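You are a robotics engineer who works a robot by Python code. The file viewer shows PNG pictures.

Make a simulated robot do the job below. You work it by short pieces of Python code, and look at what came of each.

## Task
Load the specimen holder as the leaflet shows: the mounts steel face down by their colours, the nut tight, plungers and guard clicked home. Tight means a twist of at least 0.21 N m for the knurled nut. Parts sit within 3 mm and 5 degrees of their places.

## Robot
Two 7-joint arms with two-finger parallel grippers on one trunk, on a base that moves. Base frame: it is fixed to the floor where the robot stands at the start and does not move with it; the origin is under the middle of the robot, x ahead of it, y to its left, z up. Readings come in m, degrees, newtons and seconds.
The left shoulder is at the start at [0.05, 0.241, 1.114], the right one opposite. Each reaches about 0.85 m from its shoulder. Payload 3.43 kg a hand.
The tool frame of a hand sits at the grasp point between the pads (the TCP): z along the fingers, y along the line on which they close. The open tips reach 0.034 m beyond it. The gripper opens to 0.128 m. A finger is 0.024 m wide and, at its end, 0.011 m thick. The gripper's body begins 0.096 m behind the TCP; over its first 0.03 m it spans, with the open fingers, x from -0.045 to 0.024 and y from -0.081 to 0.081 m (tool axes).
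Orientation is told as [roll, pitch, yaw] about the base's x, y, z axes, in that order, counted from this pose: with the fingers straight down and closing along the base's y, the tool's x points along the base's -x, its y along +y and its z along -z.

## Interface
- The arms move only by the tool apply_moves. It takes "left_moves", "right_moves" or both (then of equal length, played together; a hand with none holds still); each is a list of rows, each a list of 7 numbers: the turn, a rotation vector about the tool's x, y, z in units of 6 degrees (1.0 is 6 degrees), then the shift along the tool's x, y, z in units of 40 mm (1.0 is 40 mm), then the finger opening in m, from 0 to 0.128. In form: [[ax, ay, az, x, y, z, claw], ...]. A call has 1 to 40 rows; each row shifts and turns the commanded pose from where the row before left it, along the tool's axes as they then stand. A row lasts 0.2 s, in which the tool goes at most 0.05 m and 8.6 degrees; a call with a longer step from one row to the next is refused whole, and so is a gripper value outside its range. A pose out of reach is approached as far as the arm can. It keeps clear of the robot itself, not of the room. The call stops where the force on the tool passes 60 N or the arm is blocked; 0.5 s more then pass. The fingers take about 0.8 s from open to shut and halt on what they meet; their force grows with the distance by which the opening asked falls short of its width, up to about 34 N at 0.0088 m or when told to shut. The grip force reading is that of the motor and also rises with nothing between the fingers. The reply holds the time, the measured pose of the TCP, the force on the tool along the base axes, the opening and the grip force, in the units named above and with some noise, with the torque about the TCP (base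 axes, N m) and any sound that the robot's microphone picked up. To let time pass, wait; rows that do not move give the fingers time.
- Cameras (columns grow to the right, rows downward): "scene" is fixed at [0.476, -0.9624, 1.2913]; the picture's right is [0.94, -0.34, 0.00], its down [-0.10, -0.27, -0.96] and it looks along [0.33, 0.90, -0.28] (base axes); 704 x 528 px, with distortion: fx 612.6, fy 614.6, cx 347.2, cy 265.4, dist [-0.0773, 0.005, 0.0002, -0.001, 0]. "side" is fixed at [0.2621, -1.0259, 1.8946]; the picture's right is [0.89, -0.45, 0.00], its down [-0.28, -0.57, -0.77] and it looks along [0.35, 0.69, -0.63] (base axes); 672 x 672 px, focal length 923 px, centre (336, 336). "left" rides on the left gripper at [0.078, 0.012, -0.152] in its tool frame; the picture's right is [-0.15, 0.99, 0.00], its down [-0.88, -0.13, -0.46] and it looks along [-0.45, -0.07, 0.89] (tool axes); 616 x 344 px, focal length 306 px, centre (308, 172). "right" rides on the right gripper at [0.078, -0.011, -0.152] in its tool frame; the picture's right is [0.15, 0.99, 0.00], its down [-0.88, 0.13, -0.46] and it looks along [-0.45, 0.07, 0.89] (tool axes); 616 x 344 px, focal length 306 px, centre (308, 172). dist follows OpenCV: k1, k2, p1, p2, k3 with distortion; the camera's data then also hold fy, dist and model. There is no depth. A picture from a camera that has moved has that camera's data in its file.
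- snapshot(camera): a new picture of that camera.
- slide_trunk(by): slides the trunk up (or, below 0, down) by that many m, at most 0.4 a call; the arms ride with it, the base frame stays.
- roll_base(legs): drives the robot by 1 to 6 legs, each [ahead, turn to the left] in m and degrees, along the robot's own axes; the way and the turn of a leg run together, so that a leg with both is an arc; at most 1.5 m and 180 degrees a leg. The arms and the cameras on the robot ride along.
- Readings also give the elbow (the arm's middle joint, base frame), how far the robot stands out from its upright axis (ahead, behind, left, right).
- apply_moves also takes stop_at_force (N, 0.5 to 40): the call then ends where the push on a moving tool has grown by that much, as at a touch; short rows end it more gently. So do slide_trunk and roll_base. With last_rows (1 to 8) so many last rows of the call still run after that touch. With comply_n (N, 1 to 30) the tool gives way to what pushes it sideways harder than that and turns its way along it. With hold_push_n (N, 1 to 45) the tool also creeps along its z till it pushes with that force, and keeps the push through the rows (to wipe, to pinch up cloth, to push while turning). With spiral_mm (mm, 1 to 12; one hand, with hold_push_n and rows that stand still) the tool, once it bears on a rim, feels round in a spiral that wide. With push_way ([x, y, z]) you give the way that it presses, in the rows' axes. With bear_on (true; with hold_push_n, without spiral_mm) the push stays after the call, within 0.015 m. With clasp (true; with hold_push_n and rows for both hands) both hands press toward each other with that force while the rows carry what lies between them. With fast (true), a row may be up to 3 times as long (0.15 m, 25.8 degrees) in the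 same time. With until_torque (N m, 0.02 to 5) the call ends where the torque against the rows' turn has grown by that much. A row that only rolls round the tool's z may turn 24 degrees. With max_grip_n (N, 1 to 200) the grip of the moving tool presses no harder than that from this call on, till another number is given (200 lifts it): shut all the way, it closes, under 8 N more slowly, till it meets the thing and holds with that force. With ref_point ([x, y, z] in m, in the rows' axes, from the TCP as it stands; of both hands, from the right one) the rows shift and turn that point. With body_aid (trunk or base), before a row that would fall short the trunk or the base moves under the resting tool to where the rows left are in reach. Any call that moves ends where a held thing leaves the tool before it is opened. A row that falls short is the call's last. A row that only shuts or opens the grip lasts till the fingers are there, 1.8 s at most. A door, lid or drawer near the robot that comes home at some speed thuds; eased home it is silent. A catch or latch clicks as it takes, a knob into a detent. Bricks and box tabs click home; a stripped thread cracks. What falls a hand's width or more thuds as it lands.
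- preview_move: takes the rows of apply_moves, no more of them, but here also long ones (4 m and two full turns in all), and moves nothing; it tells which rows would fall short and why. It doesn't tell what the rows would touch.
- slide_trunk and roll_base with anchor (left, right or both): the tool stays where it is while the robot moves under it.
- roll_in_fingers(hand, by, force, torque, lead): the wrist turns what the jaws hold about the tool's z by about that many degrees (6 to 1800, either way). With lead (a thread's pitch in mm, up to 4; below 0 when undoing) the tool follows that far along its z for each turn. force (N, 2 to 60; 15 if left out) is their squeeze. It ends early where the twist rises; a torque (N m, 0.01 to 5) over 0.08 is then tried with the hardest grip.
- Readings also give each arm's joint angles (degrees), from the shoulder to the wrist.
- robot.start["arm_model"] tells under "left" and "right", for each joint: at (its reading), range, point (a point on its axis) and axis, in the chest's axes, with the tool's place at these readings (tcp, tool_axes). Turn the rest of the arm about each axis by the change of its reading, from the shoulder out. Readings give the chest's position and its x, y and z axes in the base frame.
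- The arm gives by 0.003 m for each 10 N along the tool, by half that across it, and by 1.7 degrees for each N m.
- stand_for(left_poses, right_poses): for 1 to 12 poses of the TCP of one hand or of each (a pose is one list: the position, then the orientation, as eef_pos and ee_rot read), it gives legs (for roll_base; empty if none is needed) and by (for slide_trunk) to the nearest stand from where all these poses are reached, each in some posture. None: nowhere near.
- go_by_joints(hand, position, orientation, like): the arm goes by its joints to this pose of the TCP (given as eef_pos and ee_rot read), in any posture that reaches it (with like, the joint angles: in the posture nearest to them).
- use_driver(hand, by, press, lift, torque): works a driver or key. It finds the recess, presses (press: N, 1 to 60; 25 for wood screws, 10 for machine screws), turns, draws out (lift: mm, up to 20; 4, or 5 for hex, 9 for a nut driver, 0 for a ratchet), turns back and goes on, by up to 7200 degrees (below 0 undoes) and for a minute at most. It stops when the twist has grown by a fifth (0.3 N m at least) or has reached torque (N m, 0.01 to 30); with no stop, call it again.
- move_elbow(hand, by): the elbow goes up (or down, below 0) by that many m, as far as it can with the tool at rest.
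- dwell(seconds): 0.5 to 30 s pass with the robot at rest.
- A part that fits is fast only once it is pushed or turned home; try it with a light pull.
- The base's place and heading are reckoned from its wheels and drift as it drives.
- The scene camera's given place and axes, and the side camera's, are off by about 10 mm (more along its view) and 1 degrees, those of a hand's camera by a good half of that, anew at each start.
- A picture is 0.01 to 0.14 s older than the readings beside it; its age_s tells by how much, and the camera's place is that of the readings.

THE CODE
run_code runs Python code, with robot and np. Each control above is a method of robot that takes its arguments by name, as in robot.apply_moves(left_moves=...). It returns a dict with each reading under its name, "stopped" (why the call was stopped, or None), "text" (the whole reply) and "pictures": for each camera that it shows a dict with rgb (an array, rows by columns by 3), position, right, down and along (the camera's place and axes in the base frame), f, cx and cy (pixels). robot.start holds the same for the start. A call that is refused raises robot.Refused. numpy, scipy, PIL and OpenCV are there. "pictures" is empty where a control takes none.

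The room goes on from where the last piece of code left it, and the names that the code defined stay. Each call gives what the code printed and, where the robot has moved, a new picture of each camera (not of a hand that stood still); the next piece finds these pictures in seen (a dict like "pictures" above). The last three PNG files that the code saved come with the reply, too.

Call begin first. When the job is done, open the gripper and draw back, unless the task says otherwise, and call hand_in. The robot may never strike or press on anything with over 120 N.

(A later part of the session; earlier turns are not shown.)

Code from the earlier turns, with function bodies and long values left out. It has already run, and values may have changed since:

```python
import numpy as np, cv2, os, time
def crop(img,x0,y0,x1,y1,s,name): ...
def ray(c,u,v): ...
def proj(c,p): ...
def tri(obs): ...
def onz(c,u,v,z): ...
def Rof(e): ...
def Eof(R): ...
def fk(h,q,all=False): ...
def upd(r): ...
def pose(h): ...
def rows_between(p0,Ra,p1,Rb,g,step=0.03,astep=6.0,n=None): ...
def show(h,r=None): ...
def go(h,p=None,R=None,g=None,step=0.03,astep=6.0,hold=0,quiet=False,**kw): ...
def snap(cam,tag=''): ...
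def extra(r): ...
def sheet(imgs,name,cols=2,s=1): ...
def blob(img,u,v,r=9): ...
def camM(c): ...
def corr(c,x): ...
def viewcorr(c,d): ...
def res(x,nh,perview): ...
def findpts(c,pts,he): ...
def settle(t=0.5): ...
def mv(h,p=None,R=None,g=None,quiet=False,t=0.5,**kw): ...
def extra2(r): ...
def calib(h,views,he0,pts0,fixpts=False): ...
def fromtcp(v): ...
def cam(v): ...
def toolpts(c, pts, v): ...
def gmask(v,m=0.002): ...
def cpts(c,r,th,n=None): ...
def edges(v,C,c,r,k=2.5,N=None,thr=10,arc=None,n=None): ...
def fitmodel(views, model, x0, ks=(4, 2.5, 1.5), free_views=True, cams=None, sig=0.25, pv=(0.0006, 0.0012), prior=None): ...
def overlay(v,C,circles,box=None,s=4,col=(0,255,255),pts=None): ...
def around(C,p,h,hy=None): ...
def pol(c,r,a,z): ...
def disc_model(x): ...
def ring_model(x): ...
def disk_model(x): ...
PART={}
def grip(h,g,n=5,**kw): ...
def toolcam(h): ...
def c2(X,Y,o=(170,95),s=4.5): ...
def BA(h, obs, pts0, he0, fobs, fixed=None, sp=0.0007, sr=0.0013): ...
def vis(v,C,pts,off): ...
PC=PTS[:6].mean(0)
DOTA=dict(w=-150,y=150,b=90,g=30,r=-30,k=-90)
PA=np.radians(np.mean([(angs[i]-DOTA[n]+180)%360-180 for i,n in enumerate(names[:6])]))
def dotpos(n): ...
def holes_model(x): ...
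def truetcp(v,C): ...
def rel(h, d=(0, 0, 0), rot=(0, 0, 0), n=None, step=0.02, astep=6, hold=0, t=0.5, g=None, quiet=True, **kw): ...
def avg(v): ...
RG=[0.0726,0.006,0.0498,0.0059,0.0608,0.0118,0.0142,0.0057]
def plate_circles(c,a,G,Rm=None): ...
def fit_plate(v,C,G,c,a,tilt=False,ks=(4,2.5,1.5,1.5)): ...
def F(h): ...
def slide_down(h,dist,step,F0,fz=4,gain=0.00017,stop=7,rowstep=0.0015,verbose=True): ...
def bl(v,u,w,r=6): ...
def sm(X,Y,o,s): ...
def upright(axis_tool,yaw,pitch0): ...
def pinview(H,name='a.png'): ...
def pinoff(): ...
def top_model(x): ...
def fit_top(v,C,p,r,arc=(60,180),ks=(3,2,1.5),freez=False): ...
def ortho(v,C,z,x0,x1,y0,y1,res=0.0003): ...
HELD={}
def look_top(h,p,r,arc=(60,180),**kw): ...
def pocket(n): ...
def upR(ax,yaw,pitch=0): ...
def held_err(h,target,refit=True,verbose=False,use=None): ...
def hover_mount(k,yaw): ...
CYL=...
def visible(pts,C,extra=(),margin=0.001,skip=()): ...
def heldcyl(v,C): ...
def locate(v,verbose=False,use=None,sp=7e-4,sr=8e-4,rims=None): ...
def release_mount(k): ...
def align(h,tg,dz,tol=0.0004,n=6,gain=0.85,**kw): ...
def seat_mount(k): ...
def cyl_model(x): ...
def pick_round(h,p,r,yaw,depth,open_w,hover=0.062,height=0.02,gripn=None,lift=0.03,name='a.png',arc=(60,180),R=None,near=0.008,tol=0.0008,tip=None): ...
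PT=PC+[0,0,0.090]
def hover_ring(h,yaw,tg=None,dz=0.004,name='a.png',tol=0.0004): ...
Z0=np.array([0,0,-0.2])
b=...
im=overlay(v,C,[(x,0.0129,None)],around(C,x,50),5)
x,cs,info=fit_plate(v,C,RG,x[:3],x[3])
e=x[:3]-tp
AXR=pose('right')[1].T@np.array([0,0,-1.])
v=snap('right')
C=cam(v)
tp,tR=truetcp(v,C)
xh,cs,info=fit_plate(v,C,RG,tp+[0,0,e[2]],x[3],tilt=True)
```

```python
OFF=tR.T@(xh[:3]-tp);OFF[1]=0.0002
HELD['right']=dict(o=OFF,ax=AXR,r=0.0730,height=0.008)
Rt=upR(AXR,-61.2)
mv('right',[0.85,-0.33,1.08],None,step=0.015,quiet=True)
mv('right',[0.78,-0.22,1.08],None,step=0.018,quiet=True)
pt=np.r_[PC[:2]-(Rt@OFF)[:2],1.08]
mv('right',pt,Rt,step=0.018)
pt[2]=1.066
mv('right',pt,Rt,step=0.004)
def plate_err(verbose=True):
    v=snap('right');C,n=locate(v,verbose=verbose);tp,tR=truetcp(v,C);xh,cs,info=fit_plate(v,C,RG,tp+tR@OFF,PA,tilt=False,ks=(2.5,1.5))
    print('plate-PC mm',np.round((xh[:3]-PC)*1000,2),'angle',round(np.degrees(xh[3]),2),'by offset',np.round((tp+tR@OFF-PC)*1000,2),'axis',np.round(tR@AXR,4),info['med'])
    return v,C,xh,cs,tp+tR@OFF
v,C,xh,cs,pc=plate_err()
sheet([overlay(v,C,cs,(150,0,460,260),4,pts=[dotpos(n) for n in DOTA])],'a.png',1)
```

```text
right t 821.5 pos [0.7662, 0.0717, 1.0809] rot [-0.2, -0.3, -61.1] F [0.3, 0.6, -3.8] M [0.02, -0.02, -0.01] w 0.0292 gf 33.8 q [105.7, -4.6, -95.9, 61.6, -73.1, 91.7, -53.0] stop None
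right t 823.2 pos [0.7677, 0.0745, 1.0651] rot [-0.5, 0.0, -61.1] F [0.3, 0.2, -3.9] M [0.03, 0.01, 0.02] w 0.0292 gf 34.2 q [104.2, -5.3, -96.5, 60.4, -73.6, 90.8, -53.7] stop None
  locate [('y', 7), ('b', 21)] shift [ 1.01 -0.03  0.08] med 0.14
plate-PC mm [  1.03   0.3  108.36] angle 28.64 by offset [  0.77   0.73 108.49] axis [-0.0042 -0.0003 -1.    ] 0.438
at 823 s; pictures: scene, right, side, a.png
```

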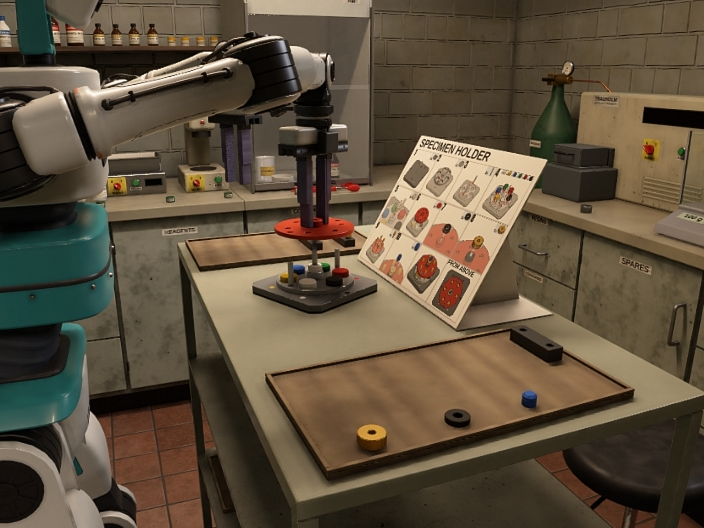

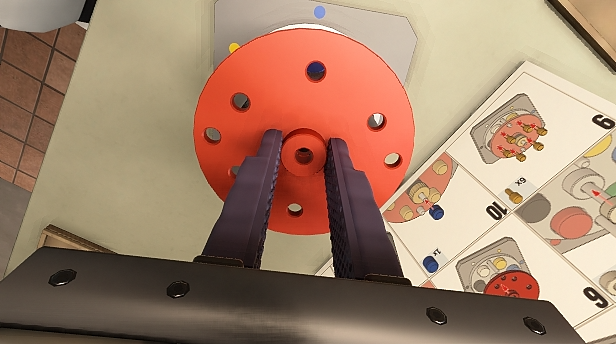

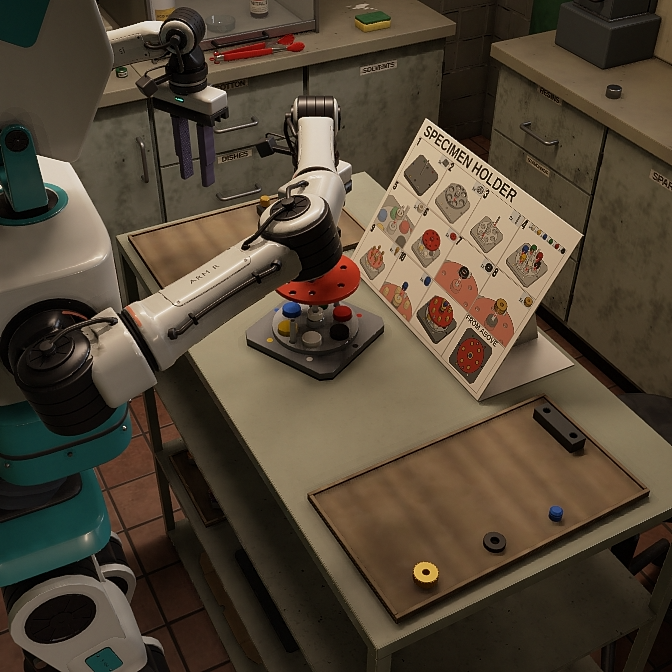

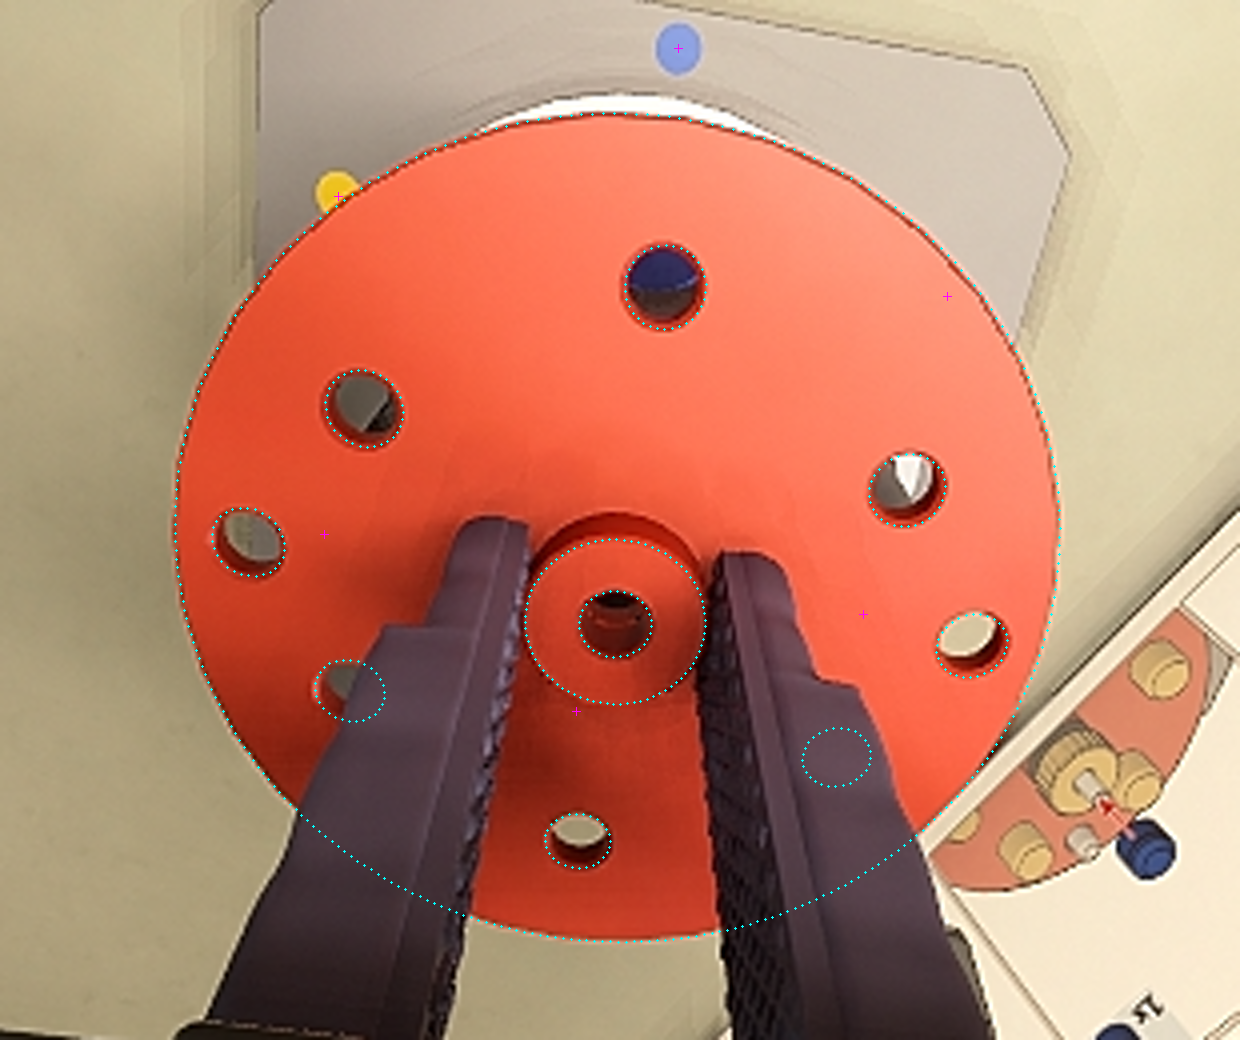

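```python
W1=np.array([0,0,-3.6])
rel('right',[-0.0009,-0.0005,-0.005],step=0.002)
b=slide_down('right',0.028,0.004,W1,fz=3.5,stop=7,rowstep=0.0013)
v,C,xh,cs,pc=plate_err()
if not b:
    e=PC-(xh[:3]+pc)/2
    rel('right',[e[0]*0.8,e[1]*0.8,-0.001])
    b=slide_down('right',0.009,0.003,W1,fz=4,stop=7,rowstep=0.001)
    v,C,xh,cs,pc=plate_err()
sheet([overlay(v,C,cs,(150,0,460,260),4,pts=[dotpos(n) for n in DOTA])],'a.png',1)
s=snap('scene');crop(s['rgb'],250,200,380,320,8,'b.png')
```

```text
0.004 [0.7692, 0.0736, 1.0562] [-0.5 -0.2 -0.1] [-0.04, -0.01, 0.01] 0.0292
0.008 [0.7688, 0.0736, 1.0526] [-0.1  0.2  0.1] [-0.03, 0.03, -0.03] 0.0292
0.012 [0.7688, 0.0733, 1.0478] [ 0.5 -0.1 -0.6] [-0.01, -0.04, 0.0] 0.0292
0.016 [0.7694, 0.0746, 1.0454] [0.2 0.2 0.4] [-0.05, -0.01, 0.02] 0.0292
0.02 [0.7671, 0.0752, 1.0405] [ 0.1 -0.7  0.2] [0.02, -0.02, 0.02] 0.0292
0.024 [0.7684, 0.0739, 1.0368] [-0.8 -0.3 -0.3] [0.04, -0.05, -0.02] 0.0292
0.028 [0.769, 0.0735, 1.0319] [-0.7 -1.4  0.4] [-0.01, 0.05, 0.01] 0.0292
  locate [('y', 10), ('b', 24)] shift [-0.6   0.25  0.39] med 0.11
plate-PC mm [ 0.2  -0.55 75.17] angle 28.57 by offset [-0.07  0.02 75.48] axis [-0.0059  0.0003 -1.    ] 0.393
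0.003 [0.7679, 0.0738, 1.0271] [-0.2  0.6  0.7] [-0.01, -0.01, 0.01] 0.0292
0.006 [0.7685, 0.0735, 1.0261] [ 0.9  0.  -0.7] [0.0, -0.02, -0.03] 0.0292
0.009 [0.7688, 0.0736, 1.0215] [ 0.2 -0.2 -0.6] [0.0, 0.02, -0.04] 0.0292
  locate [('y', 12), ('b', 25)] shift [-0.06  0.51  0.25] med 0.13
plate-PC mm [ 0.02 -0.13 64.41] angle 28.6 by offset [-0.09  0.24 64.62] axis [-0.0059  0.0008 -1.    ] 0.472
at 844 s; pictures: scene, right, side, a.png, b.png
```

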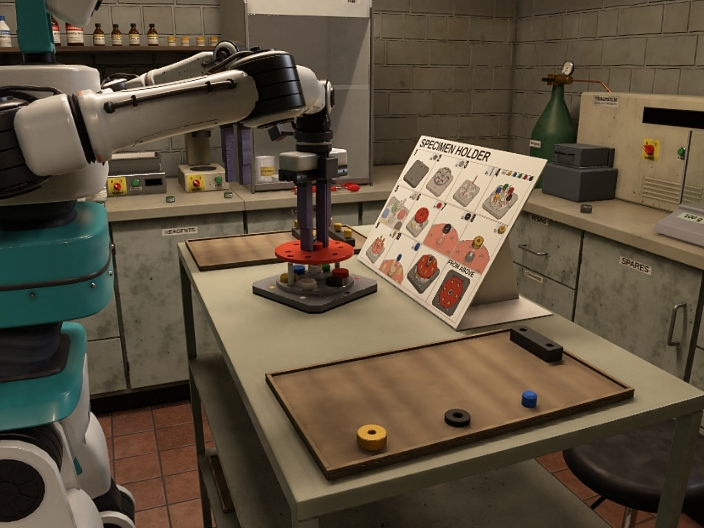

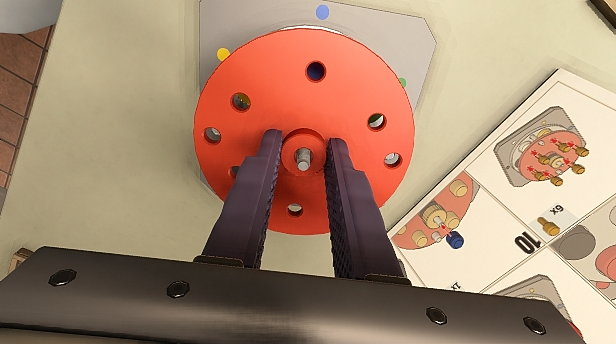

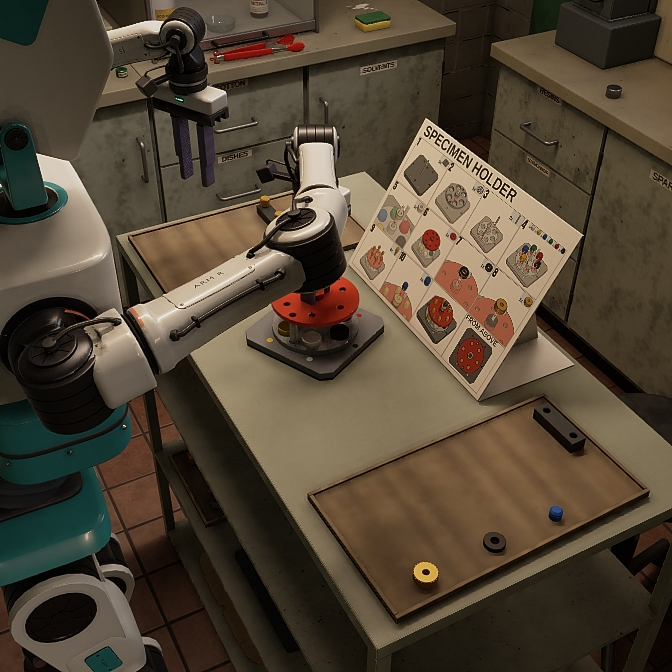

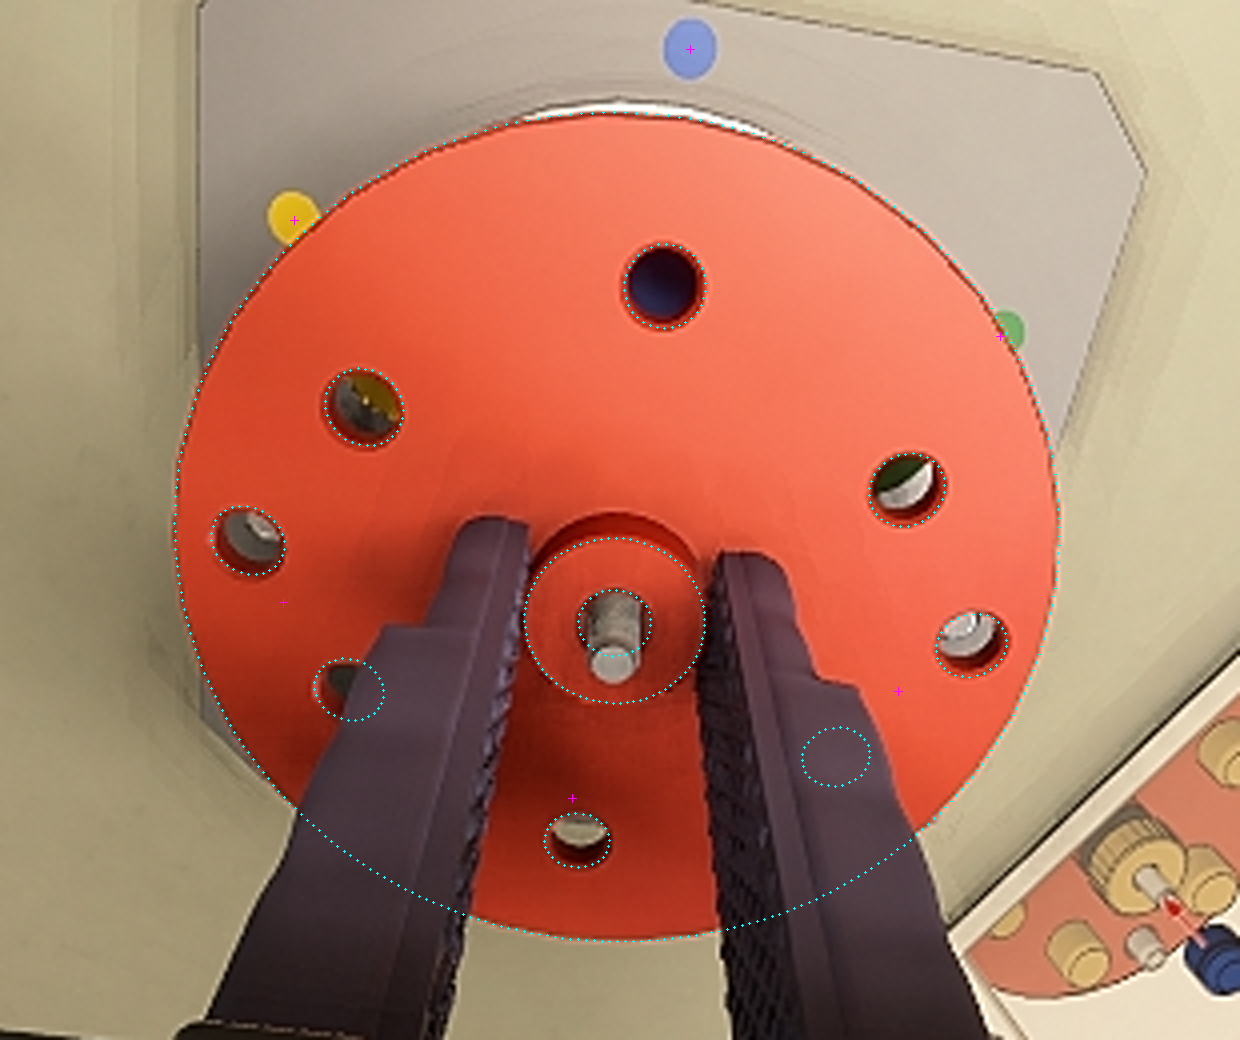

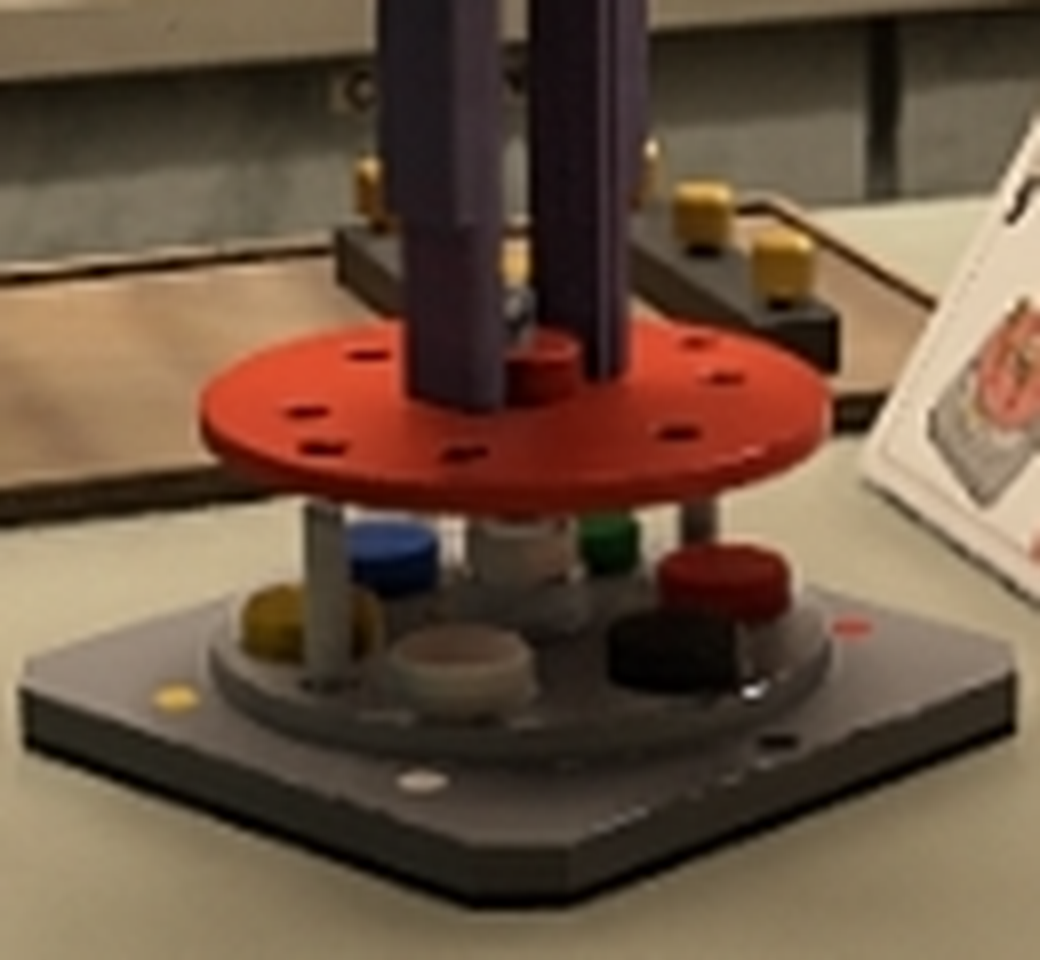

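```python
b=slide_down('right',0.028,0.002,W1,fz=6.5,stop=9,rowstep=0.001)
v,C,xh,cs,pc=plate_err()
sheet([overlay(v,C,cs,(150,0,460,260),4,pts=[dotpos(n) for n in DOTA])],'a.png',1)
s=snap('scene');crop(s['rgb'],250,200,380,320,8,'b.png')
```

```text
0.002 [0.7674, 0.0738, 1.0202] [ 0.1 -0.1  0.7] [-0.02, 0.0, 0.0] 0.0292
0.004 [0.7683, 0.0738, 1.0181] [ 1.2 -0.5  1.2] [-0.01, 0.02, 0.02] 0.0292
0.006 [0.769, 0.0741, 1.0155] [ 1.1 -0.4 -0.6] [0.04, -0.03, 0.01] 0.0292
0.008 [0.7677, 0.0731, 1.0122] [0.5 0.  0.2] [0.0, 0.0, 0.01] 0.0292
0.01 [0.7689, 0.0748, 1.012] [ 0.3 -0.4 -0.4] [-0.02, 0.02, 0.02] 0.0292
0.012 [0.7692, 0.0746, 1.0096] [-0.2 -0.3  0.4] [0.01, 0.0, -0.01] 0.0292
0.014 [0.769, 0.0748, 1.0093] [-0.1 -0.9 -0.7] [-0.04, 0.02, -0.02] 0.0292
0.016 [0.7675, 0.0744, 1.0045] [ 1.  -1.6  0.5] [-0.02, -0.05, 0.0] 0.0292
0.018 [0.7677, 0.075, 1.0043] [-0.3  0.5 -1.1] [0.03, 0.02, 0.02] 0.0292
0.02 [0.7689, 0.0746, 1.0023] [ 0.  -1.1 -0.3] [-0.01, 0.0, 0.01] 0.0292
0.022 [0.7685, 0.0736, 1.0002] [0.  0.2 3.5] [0.02, -0.03, -0.03] 0.0292
0.024 [0.7685, 0.0736, 1.0002] [-0.8  0.   8.2] [-0.02, -0.04, -0.02] 0.0292
  locate [('y', 16), ('b', 27), ('g', 11)] shift [-0.09  0.45  0.24] med 0.1
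plate-PC mm [ 0.03 -0.19 43.14] angle 28.48 by offset [-0.01  0.27 43.45] axis [-0.0039 -0.0008 -1.    ] 0.436
at 863 s; pictures: scene, right, side, a.png, b.png
```

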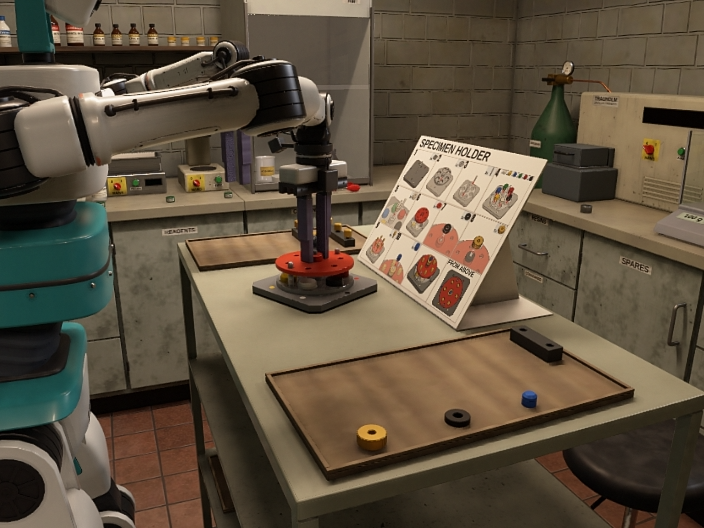

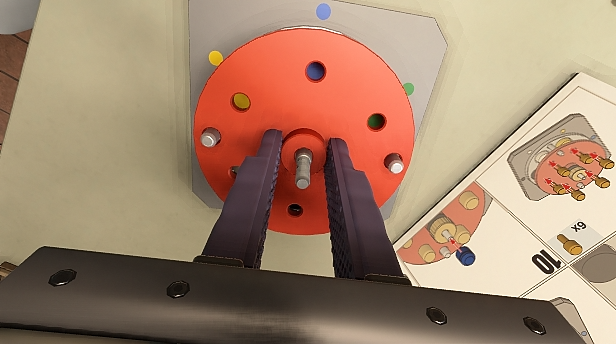

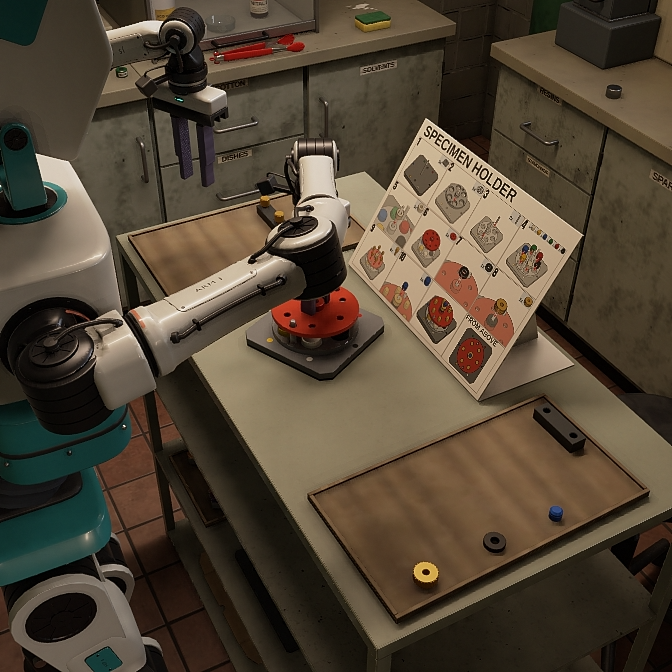

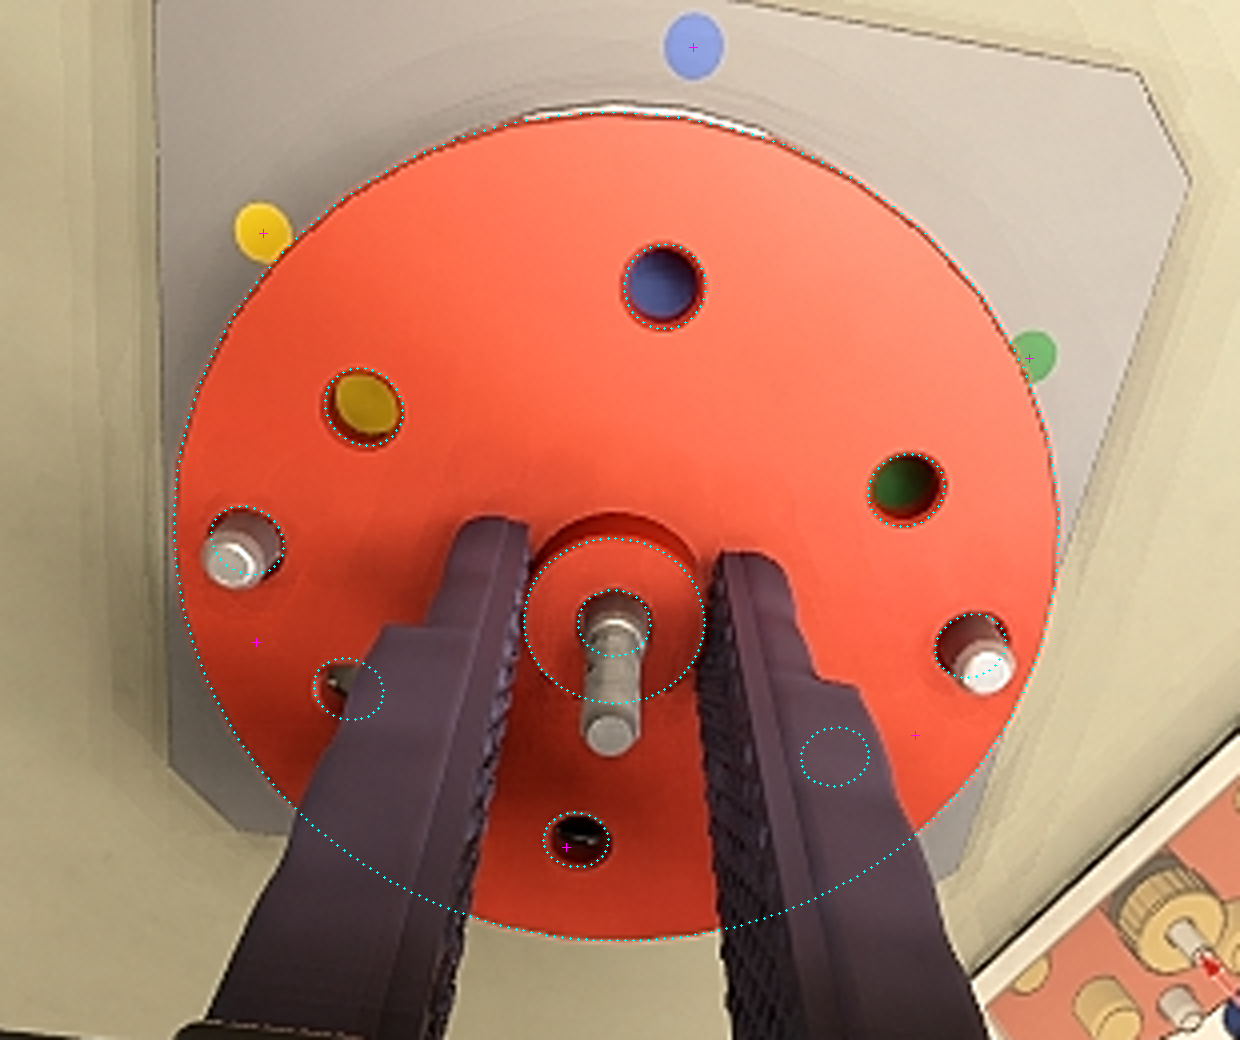

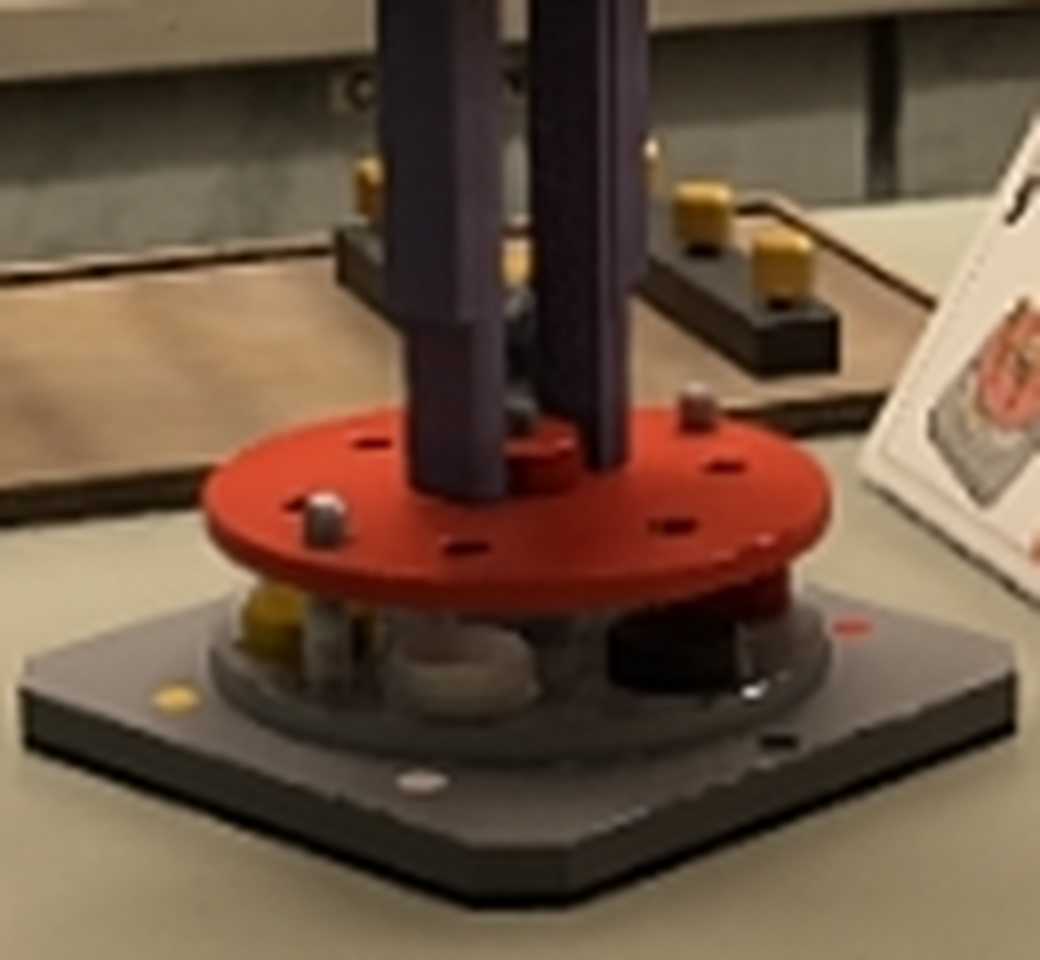

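```python
rel('right',[0,0,0.0015]);grip('right',0.046);HELD.pop('right')
ZR=0.9630
CYL['red']=(PC[:2],0.073,0.955,ZR+0.0003);CYL['redhub']=(PC[:2],0.015,ZR,0.9755)
rel('right',[0,0,0.08],step=0.012)
grip('right',0.11)
v=snap('right');C,n=locate(v,verbose=True);xh,cs,info=fit_plate(v,C,RG,np.r_[PC[:2],ZR],PA);print((xh[:3]-PC)*1000,np.degrees(xh[3]),info['med'])
sheet([overlay(v,C,cs,(190,0,430,220),4,pts=[dotpos(n) for n in DOTA])],'b.png',1)
mv('right',[0.78,-0.35,1.06],[0,0,-87.3],g=0.04,quiet=True)
pick_round('right',PART['wash'][:3],0.0149,-87.3,0.0052,0.042,height=0.007,near=0.008,arc=(70,180),lift=0.04)
```

```text
right t 866.0 pos [0.7694, 0.0731, 1.0004] rot [-0.5, -0.1, -61.1] F [-0.1, 0.5, 0.2] M [-0.02, -0.01, -0.03] w 0.046 gf 0.0 q [98.5, -4.8, -101.2, 63.3, -76.7, 83.8, -52.2] stop None
right t 870.5 pos [0.7678, 0.073, 1.0797] rot [-0.5, -0.1, -61.1] F [0.8, 0.8, -0.4] M [-0.01, 0.01, 0.03] w 0.1105 gf 0.1 q [105.5, -5.1, -96.2, 60.5, -72.6, 91.6, -53.7] stop None
  locate [('y', 14), ('b', 20), ('g', 12)] shift [-0.3   0.67  0.32] med 0.13
[ 0.0365 -0.1364 43.1332] 28.821203643078704 0.251
hover [ 0.7923 -0.4334  0.9179] 0.099 [  1.6  -1.8 -31.8]
near [ 0.7912 -0.4326  0.9179] 0.115 [ -1.5   0.9 -12.7]
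near [ 0.7917 -0.4333  0.9179] 0.084 [  0.3  -0.2 -13.8]
down [ 0.7911 -0.4317  0.9179] 0.144 [ 1.  -0.5 -0.5]
right t 885.6 pos [0.7905, -0.4324, 0.9479] rot [0.0, 0.1, -87.1] F [-0.2, -0.2, -0.1] M [0.01, 0.0, -0.03] w 0.0281 gf 34.2 q [96.3, 60.2, -106.8, 77.3, -84.3, 79.7, -76.5] stop None
gripped [ 0.7903 -0.4328  0.9179] 0.086 [-0.4  0.1 30. ]
right t 888.7 pos [0.7918, -0.4325, 0.9871] rot [0.0, 0.1, -87.1] F [-0.1, 0.8, -1.4] M [-0.01, -0.01, 0.0] w 0.0281 gf 34.5 q [99.8, 60.4, -105.5, 77.5, -83.6, 84.3, -76.5] stop None
lifted 0.156 [-0.4  0.  30. ]
at 889 s; pictures: scene, right, side, b.png, a.png
```

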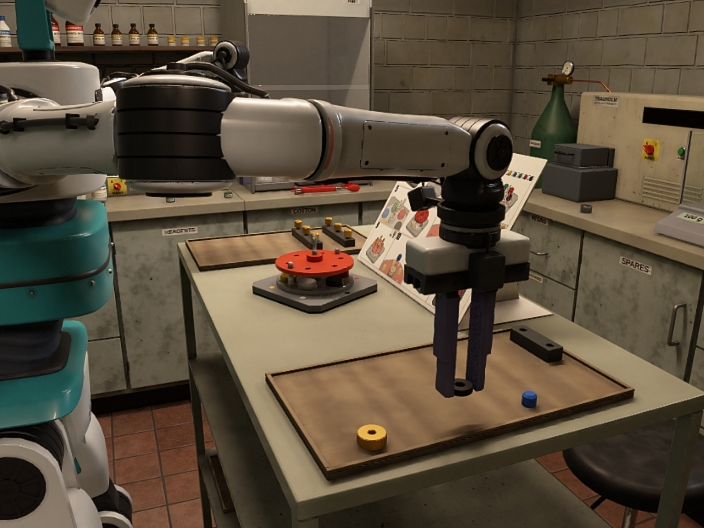

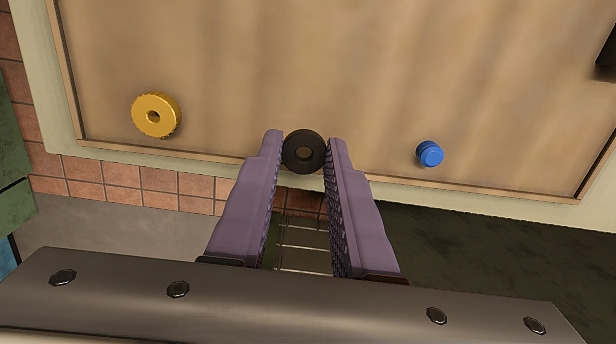

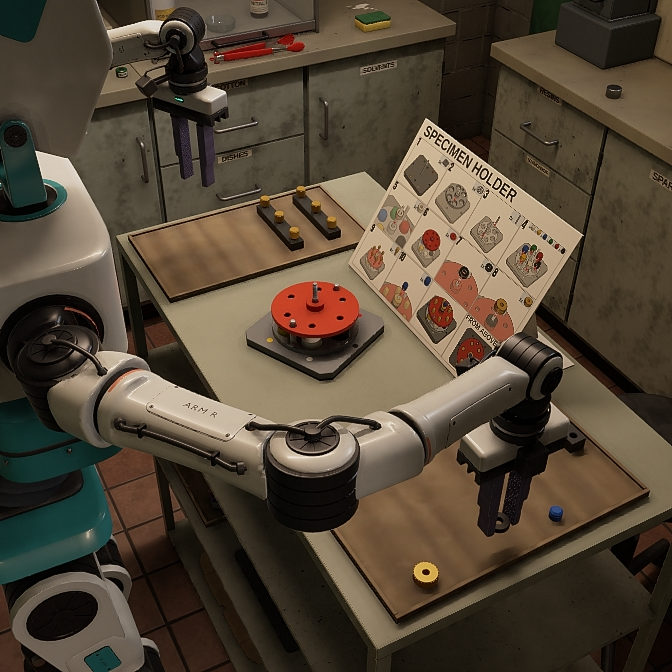

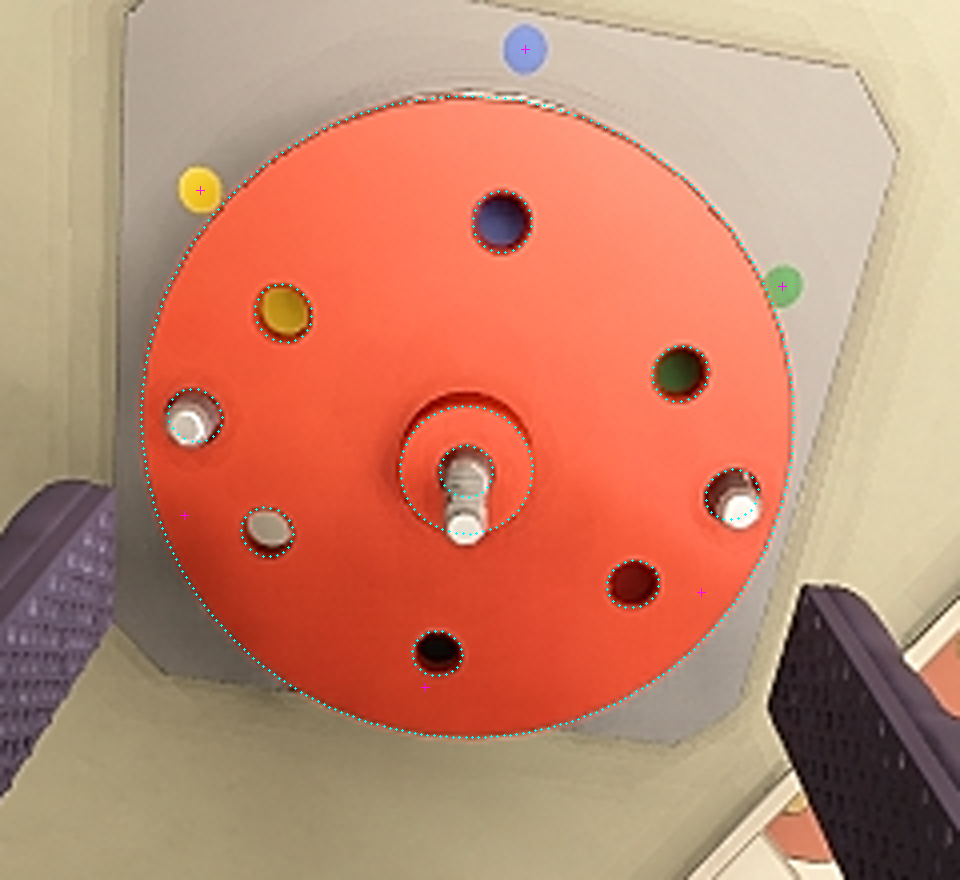

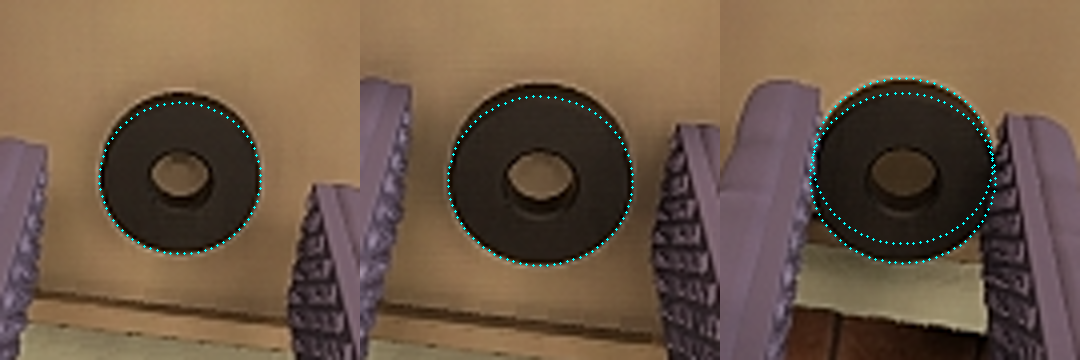

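```python
RA=np.radians(28.65);RC=np.array([PC[0],PC[1]-0.0001,ZR])
def rhole(n): return pol(RC,0.0498,RA+np.radians(DOTA[n]),ZR)
RIMS={n:(rhole(n),0.006) for n in DOTA}
e=hover_ring('right',-62)
b=slide_down('right',0.024,0.004,Z0,fz=3,stop=6,rowstep=0.0013)
v,C,e,top,bot,tR=held_err('right',PT)
if not b:
    rel('right',[e[0]*0.8,e[1]*0.8,-0.001])
    b=slide_down('right',0.02,0.002,Z0,fz=3,stop=6,rowstep=0.001)
    v,C,e,top,bot,tR=held_err('right',PT);print(bot)
s=snap('scene');crop(s['rgb'],270,210,360,300,10,'b.png')
```

```text
dots 8 target-bottom mm [  0.75   0.87 -16.13] refit shift [0.17 0.01 0.  ] axis [-0.0021  0.0009 -1.    ]
dots 8 target-bottom mm [ 0.02 -0.14 -5.54] refit shift [0.16 0.05 0.  ] axis [-0.0018 -0.0003 -1.    ]
  locate [('y', 15), ('b', 22), ('g', 11), ('rimw', 8), ('rimy', 27), ('rimb', 31), ('rimg', 30), ('rimk', 18)] shift [-0.46 -0.04  0.56] med 0.25
dots 8 target-bottom mm [ 0.02 -0.14 -5.55] refit shift [0.16 0.05 0.  ] axis [-0.0018 -0.0003 -1.    ]
right t 898.5 pos [0.768, 0.075, 1.0517] rot [-0.2, 0.2, -62.4] F [0.8, -0.7, -0.3] M [0.01, 0.01, 0.02] w 0.0281 gf 34.0 q [103.3, -4.6, -97.8, 62.5, -73.9, 88.4, -51.5] stop None
0.004 [0.769, 0.0746, 1.0482] [ 0.1 -0.8  0.5] [-0.01, -0.01, 0.01] 0.0281
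0.008 [0.7675, 0.0739, 1.046] [ 0.1 -0.4  0.2] [-0.01, -0.01, 0.01] 0.0281
0.012 [0.7697, 0.074, 1.0403] [-0.2 -0.1  0.5] [-0.01, -0.01, 0.02] 0.0281
0.016 [0.7698, 0.075, 1.0359] [-0.2  1.1  0.4] [0.0, 0.05, 0.0] 0.0281
0.02 [0.7688, 0.0765, 1.0327] [ 0.8 -0.1 -0.4] [0.0, -0.01, -0.01] 0.0281
0.024 [0.7685, 0.0743, 1.0288] [-0.2 -0.7 -0.4] [0.02, 0.02, 0.0] 0.0281
dots 7 target-bottom mm [-0.43 -0.44 17.36] refit shift [0.3 0.  0. ] axis [-0.0021  0.0003 -1.    ]
0.002 [0.768, 0.0744, 1.0245] [-0.8  0.5  0.3] [0.01, 0.01, 0.0] 0.0283
0.004 [0.7687, 0.0752, 1.0237] [-0.5  0.7 -0.4] [0.02, 0.01, 0.01] 0.0283
0.006 [0.7674, 0.0743, 1.0211] [ 0.1 -0.3 -0.1] [0.0, -0.02, 0.03] 0.0283
0.008 [0.7681, 0.0742, 1.0177] [ 1.  -0.4 -0.4] [0.01, 0.04, -0.02] 0.0283
0.01 [0.7692, 0.0737, 1.016] [1.2 0.4 1.6] [0.0, -0.01, -0.01] 0.0283
0.012 [0.7682, 0.0739, 1.0158] [-1.1  0.8  1.2] [0.0, 0.02, -0.01] 0.0283
0.014 [0.7691, 0.0739, 1.0129] [ 0.2 -0.5  0.7] [0.0, 0.03, 0.03] 0.0283
0.016 [0.7684, 0.0747, 1.0113] [-0.1 -0.1  3. ] [0.01, 0.03, 0.02] 0.0283
0.018 [0.7683, 0.0747, 1.0113] [0.5 0.3 7.2] [-0.01, -0.05, -0.01] 0.0281
dots 7 target-bottom mm [-0.13  0.41 34.51] refit shift [0.1  0.01 0.  ] axis [-0.0001 -0.0003 -1.    ]
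[0.7679 0.0738 0.9752]
at 925 s; pictures: scene, right, side, a.png, b.png
```

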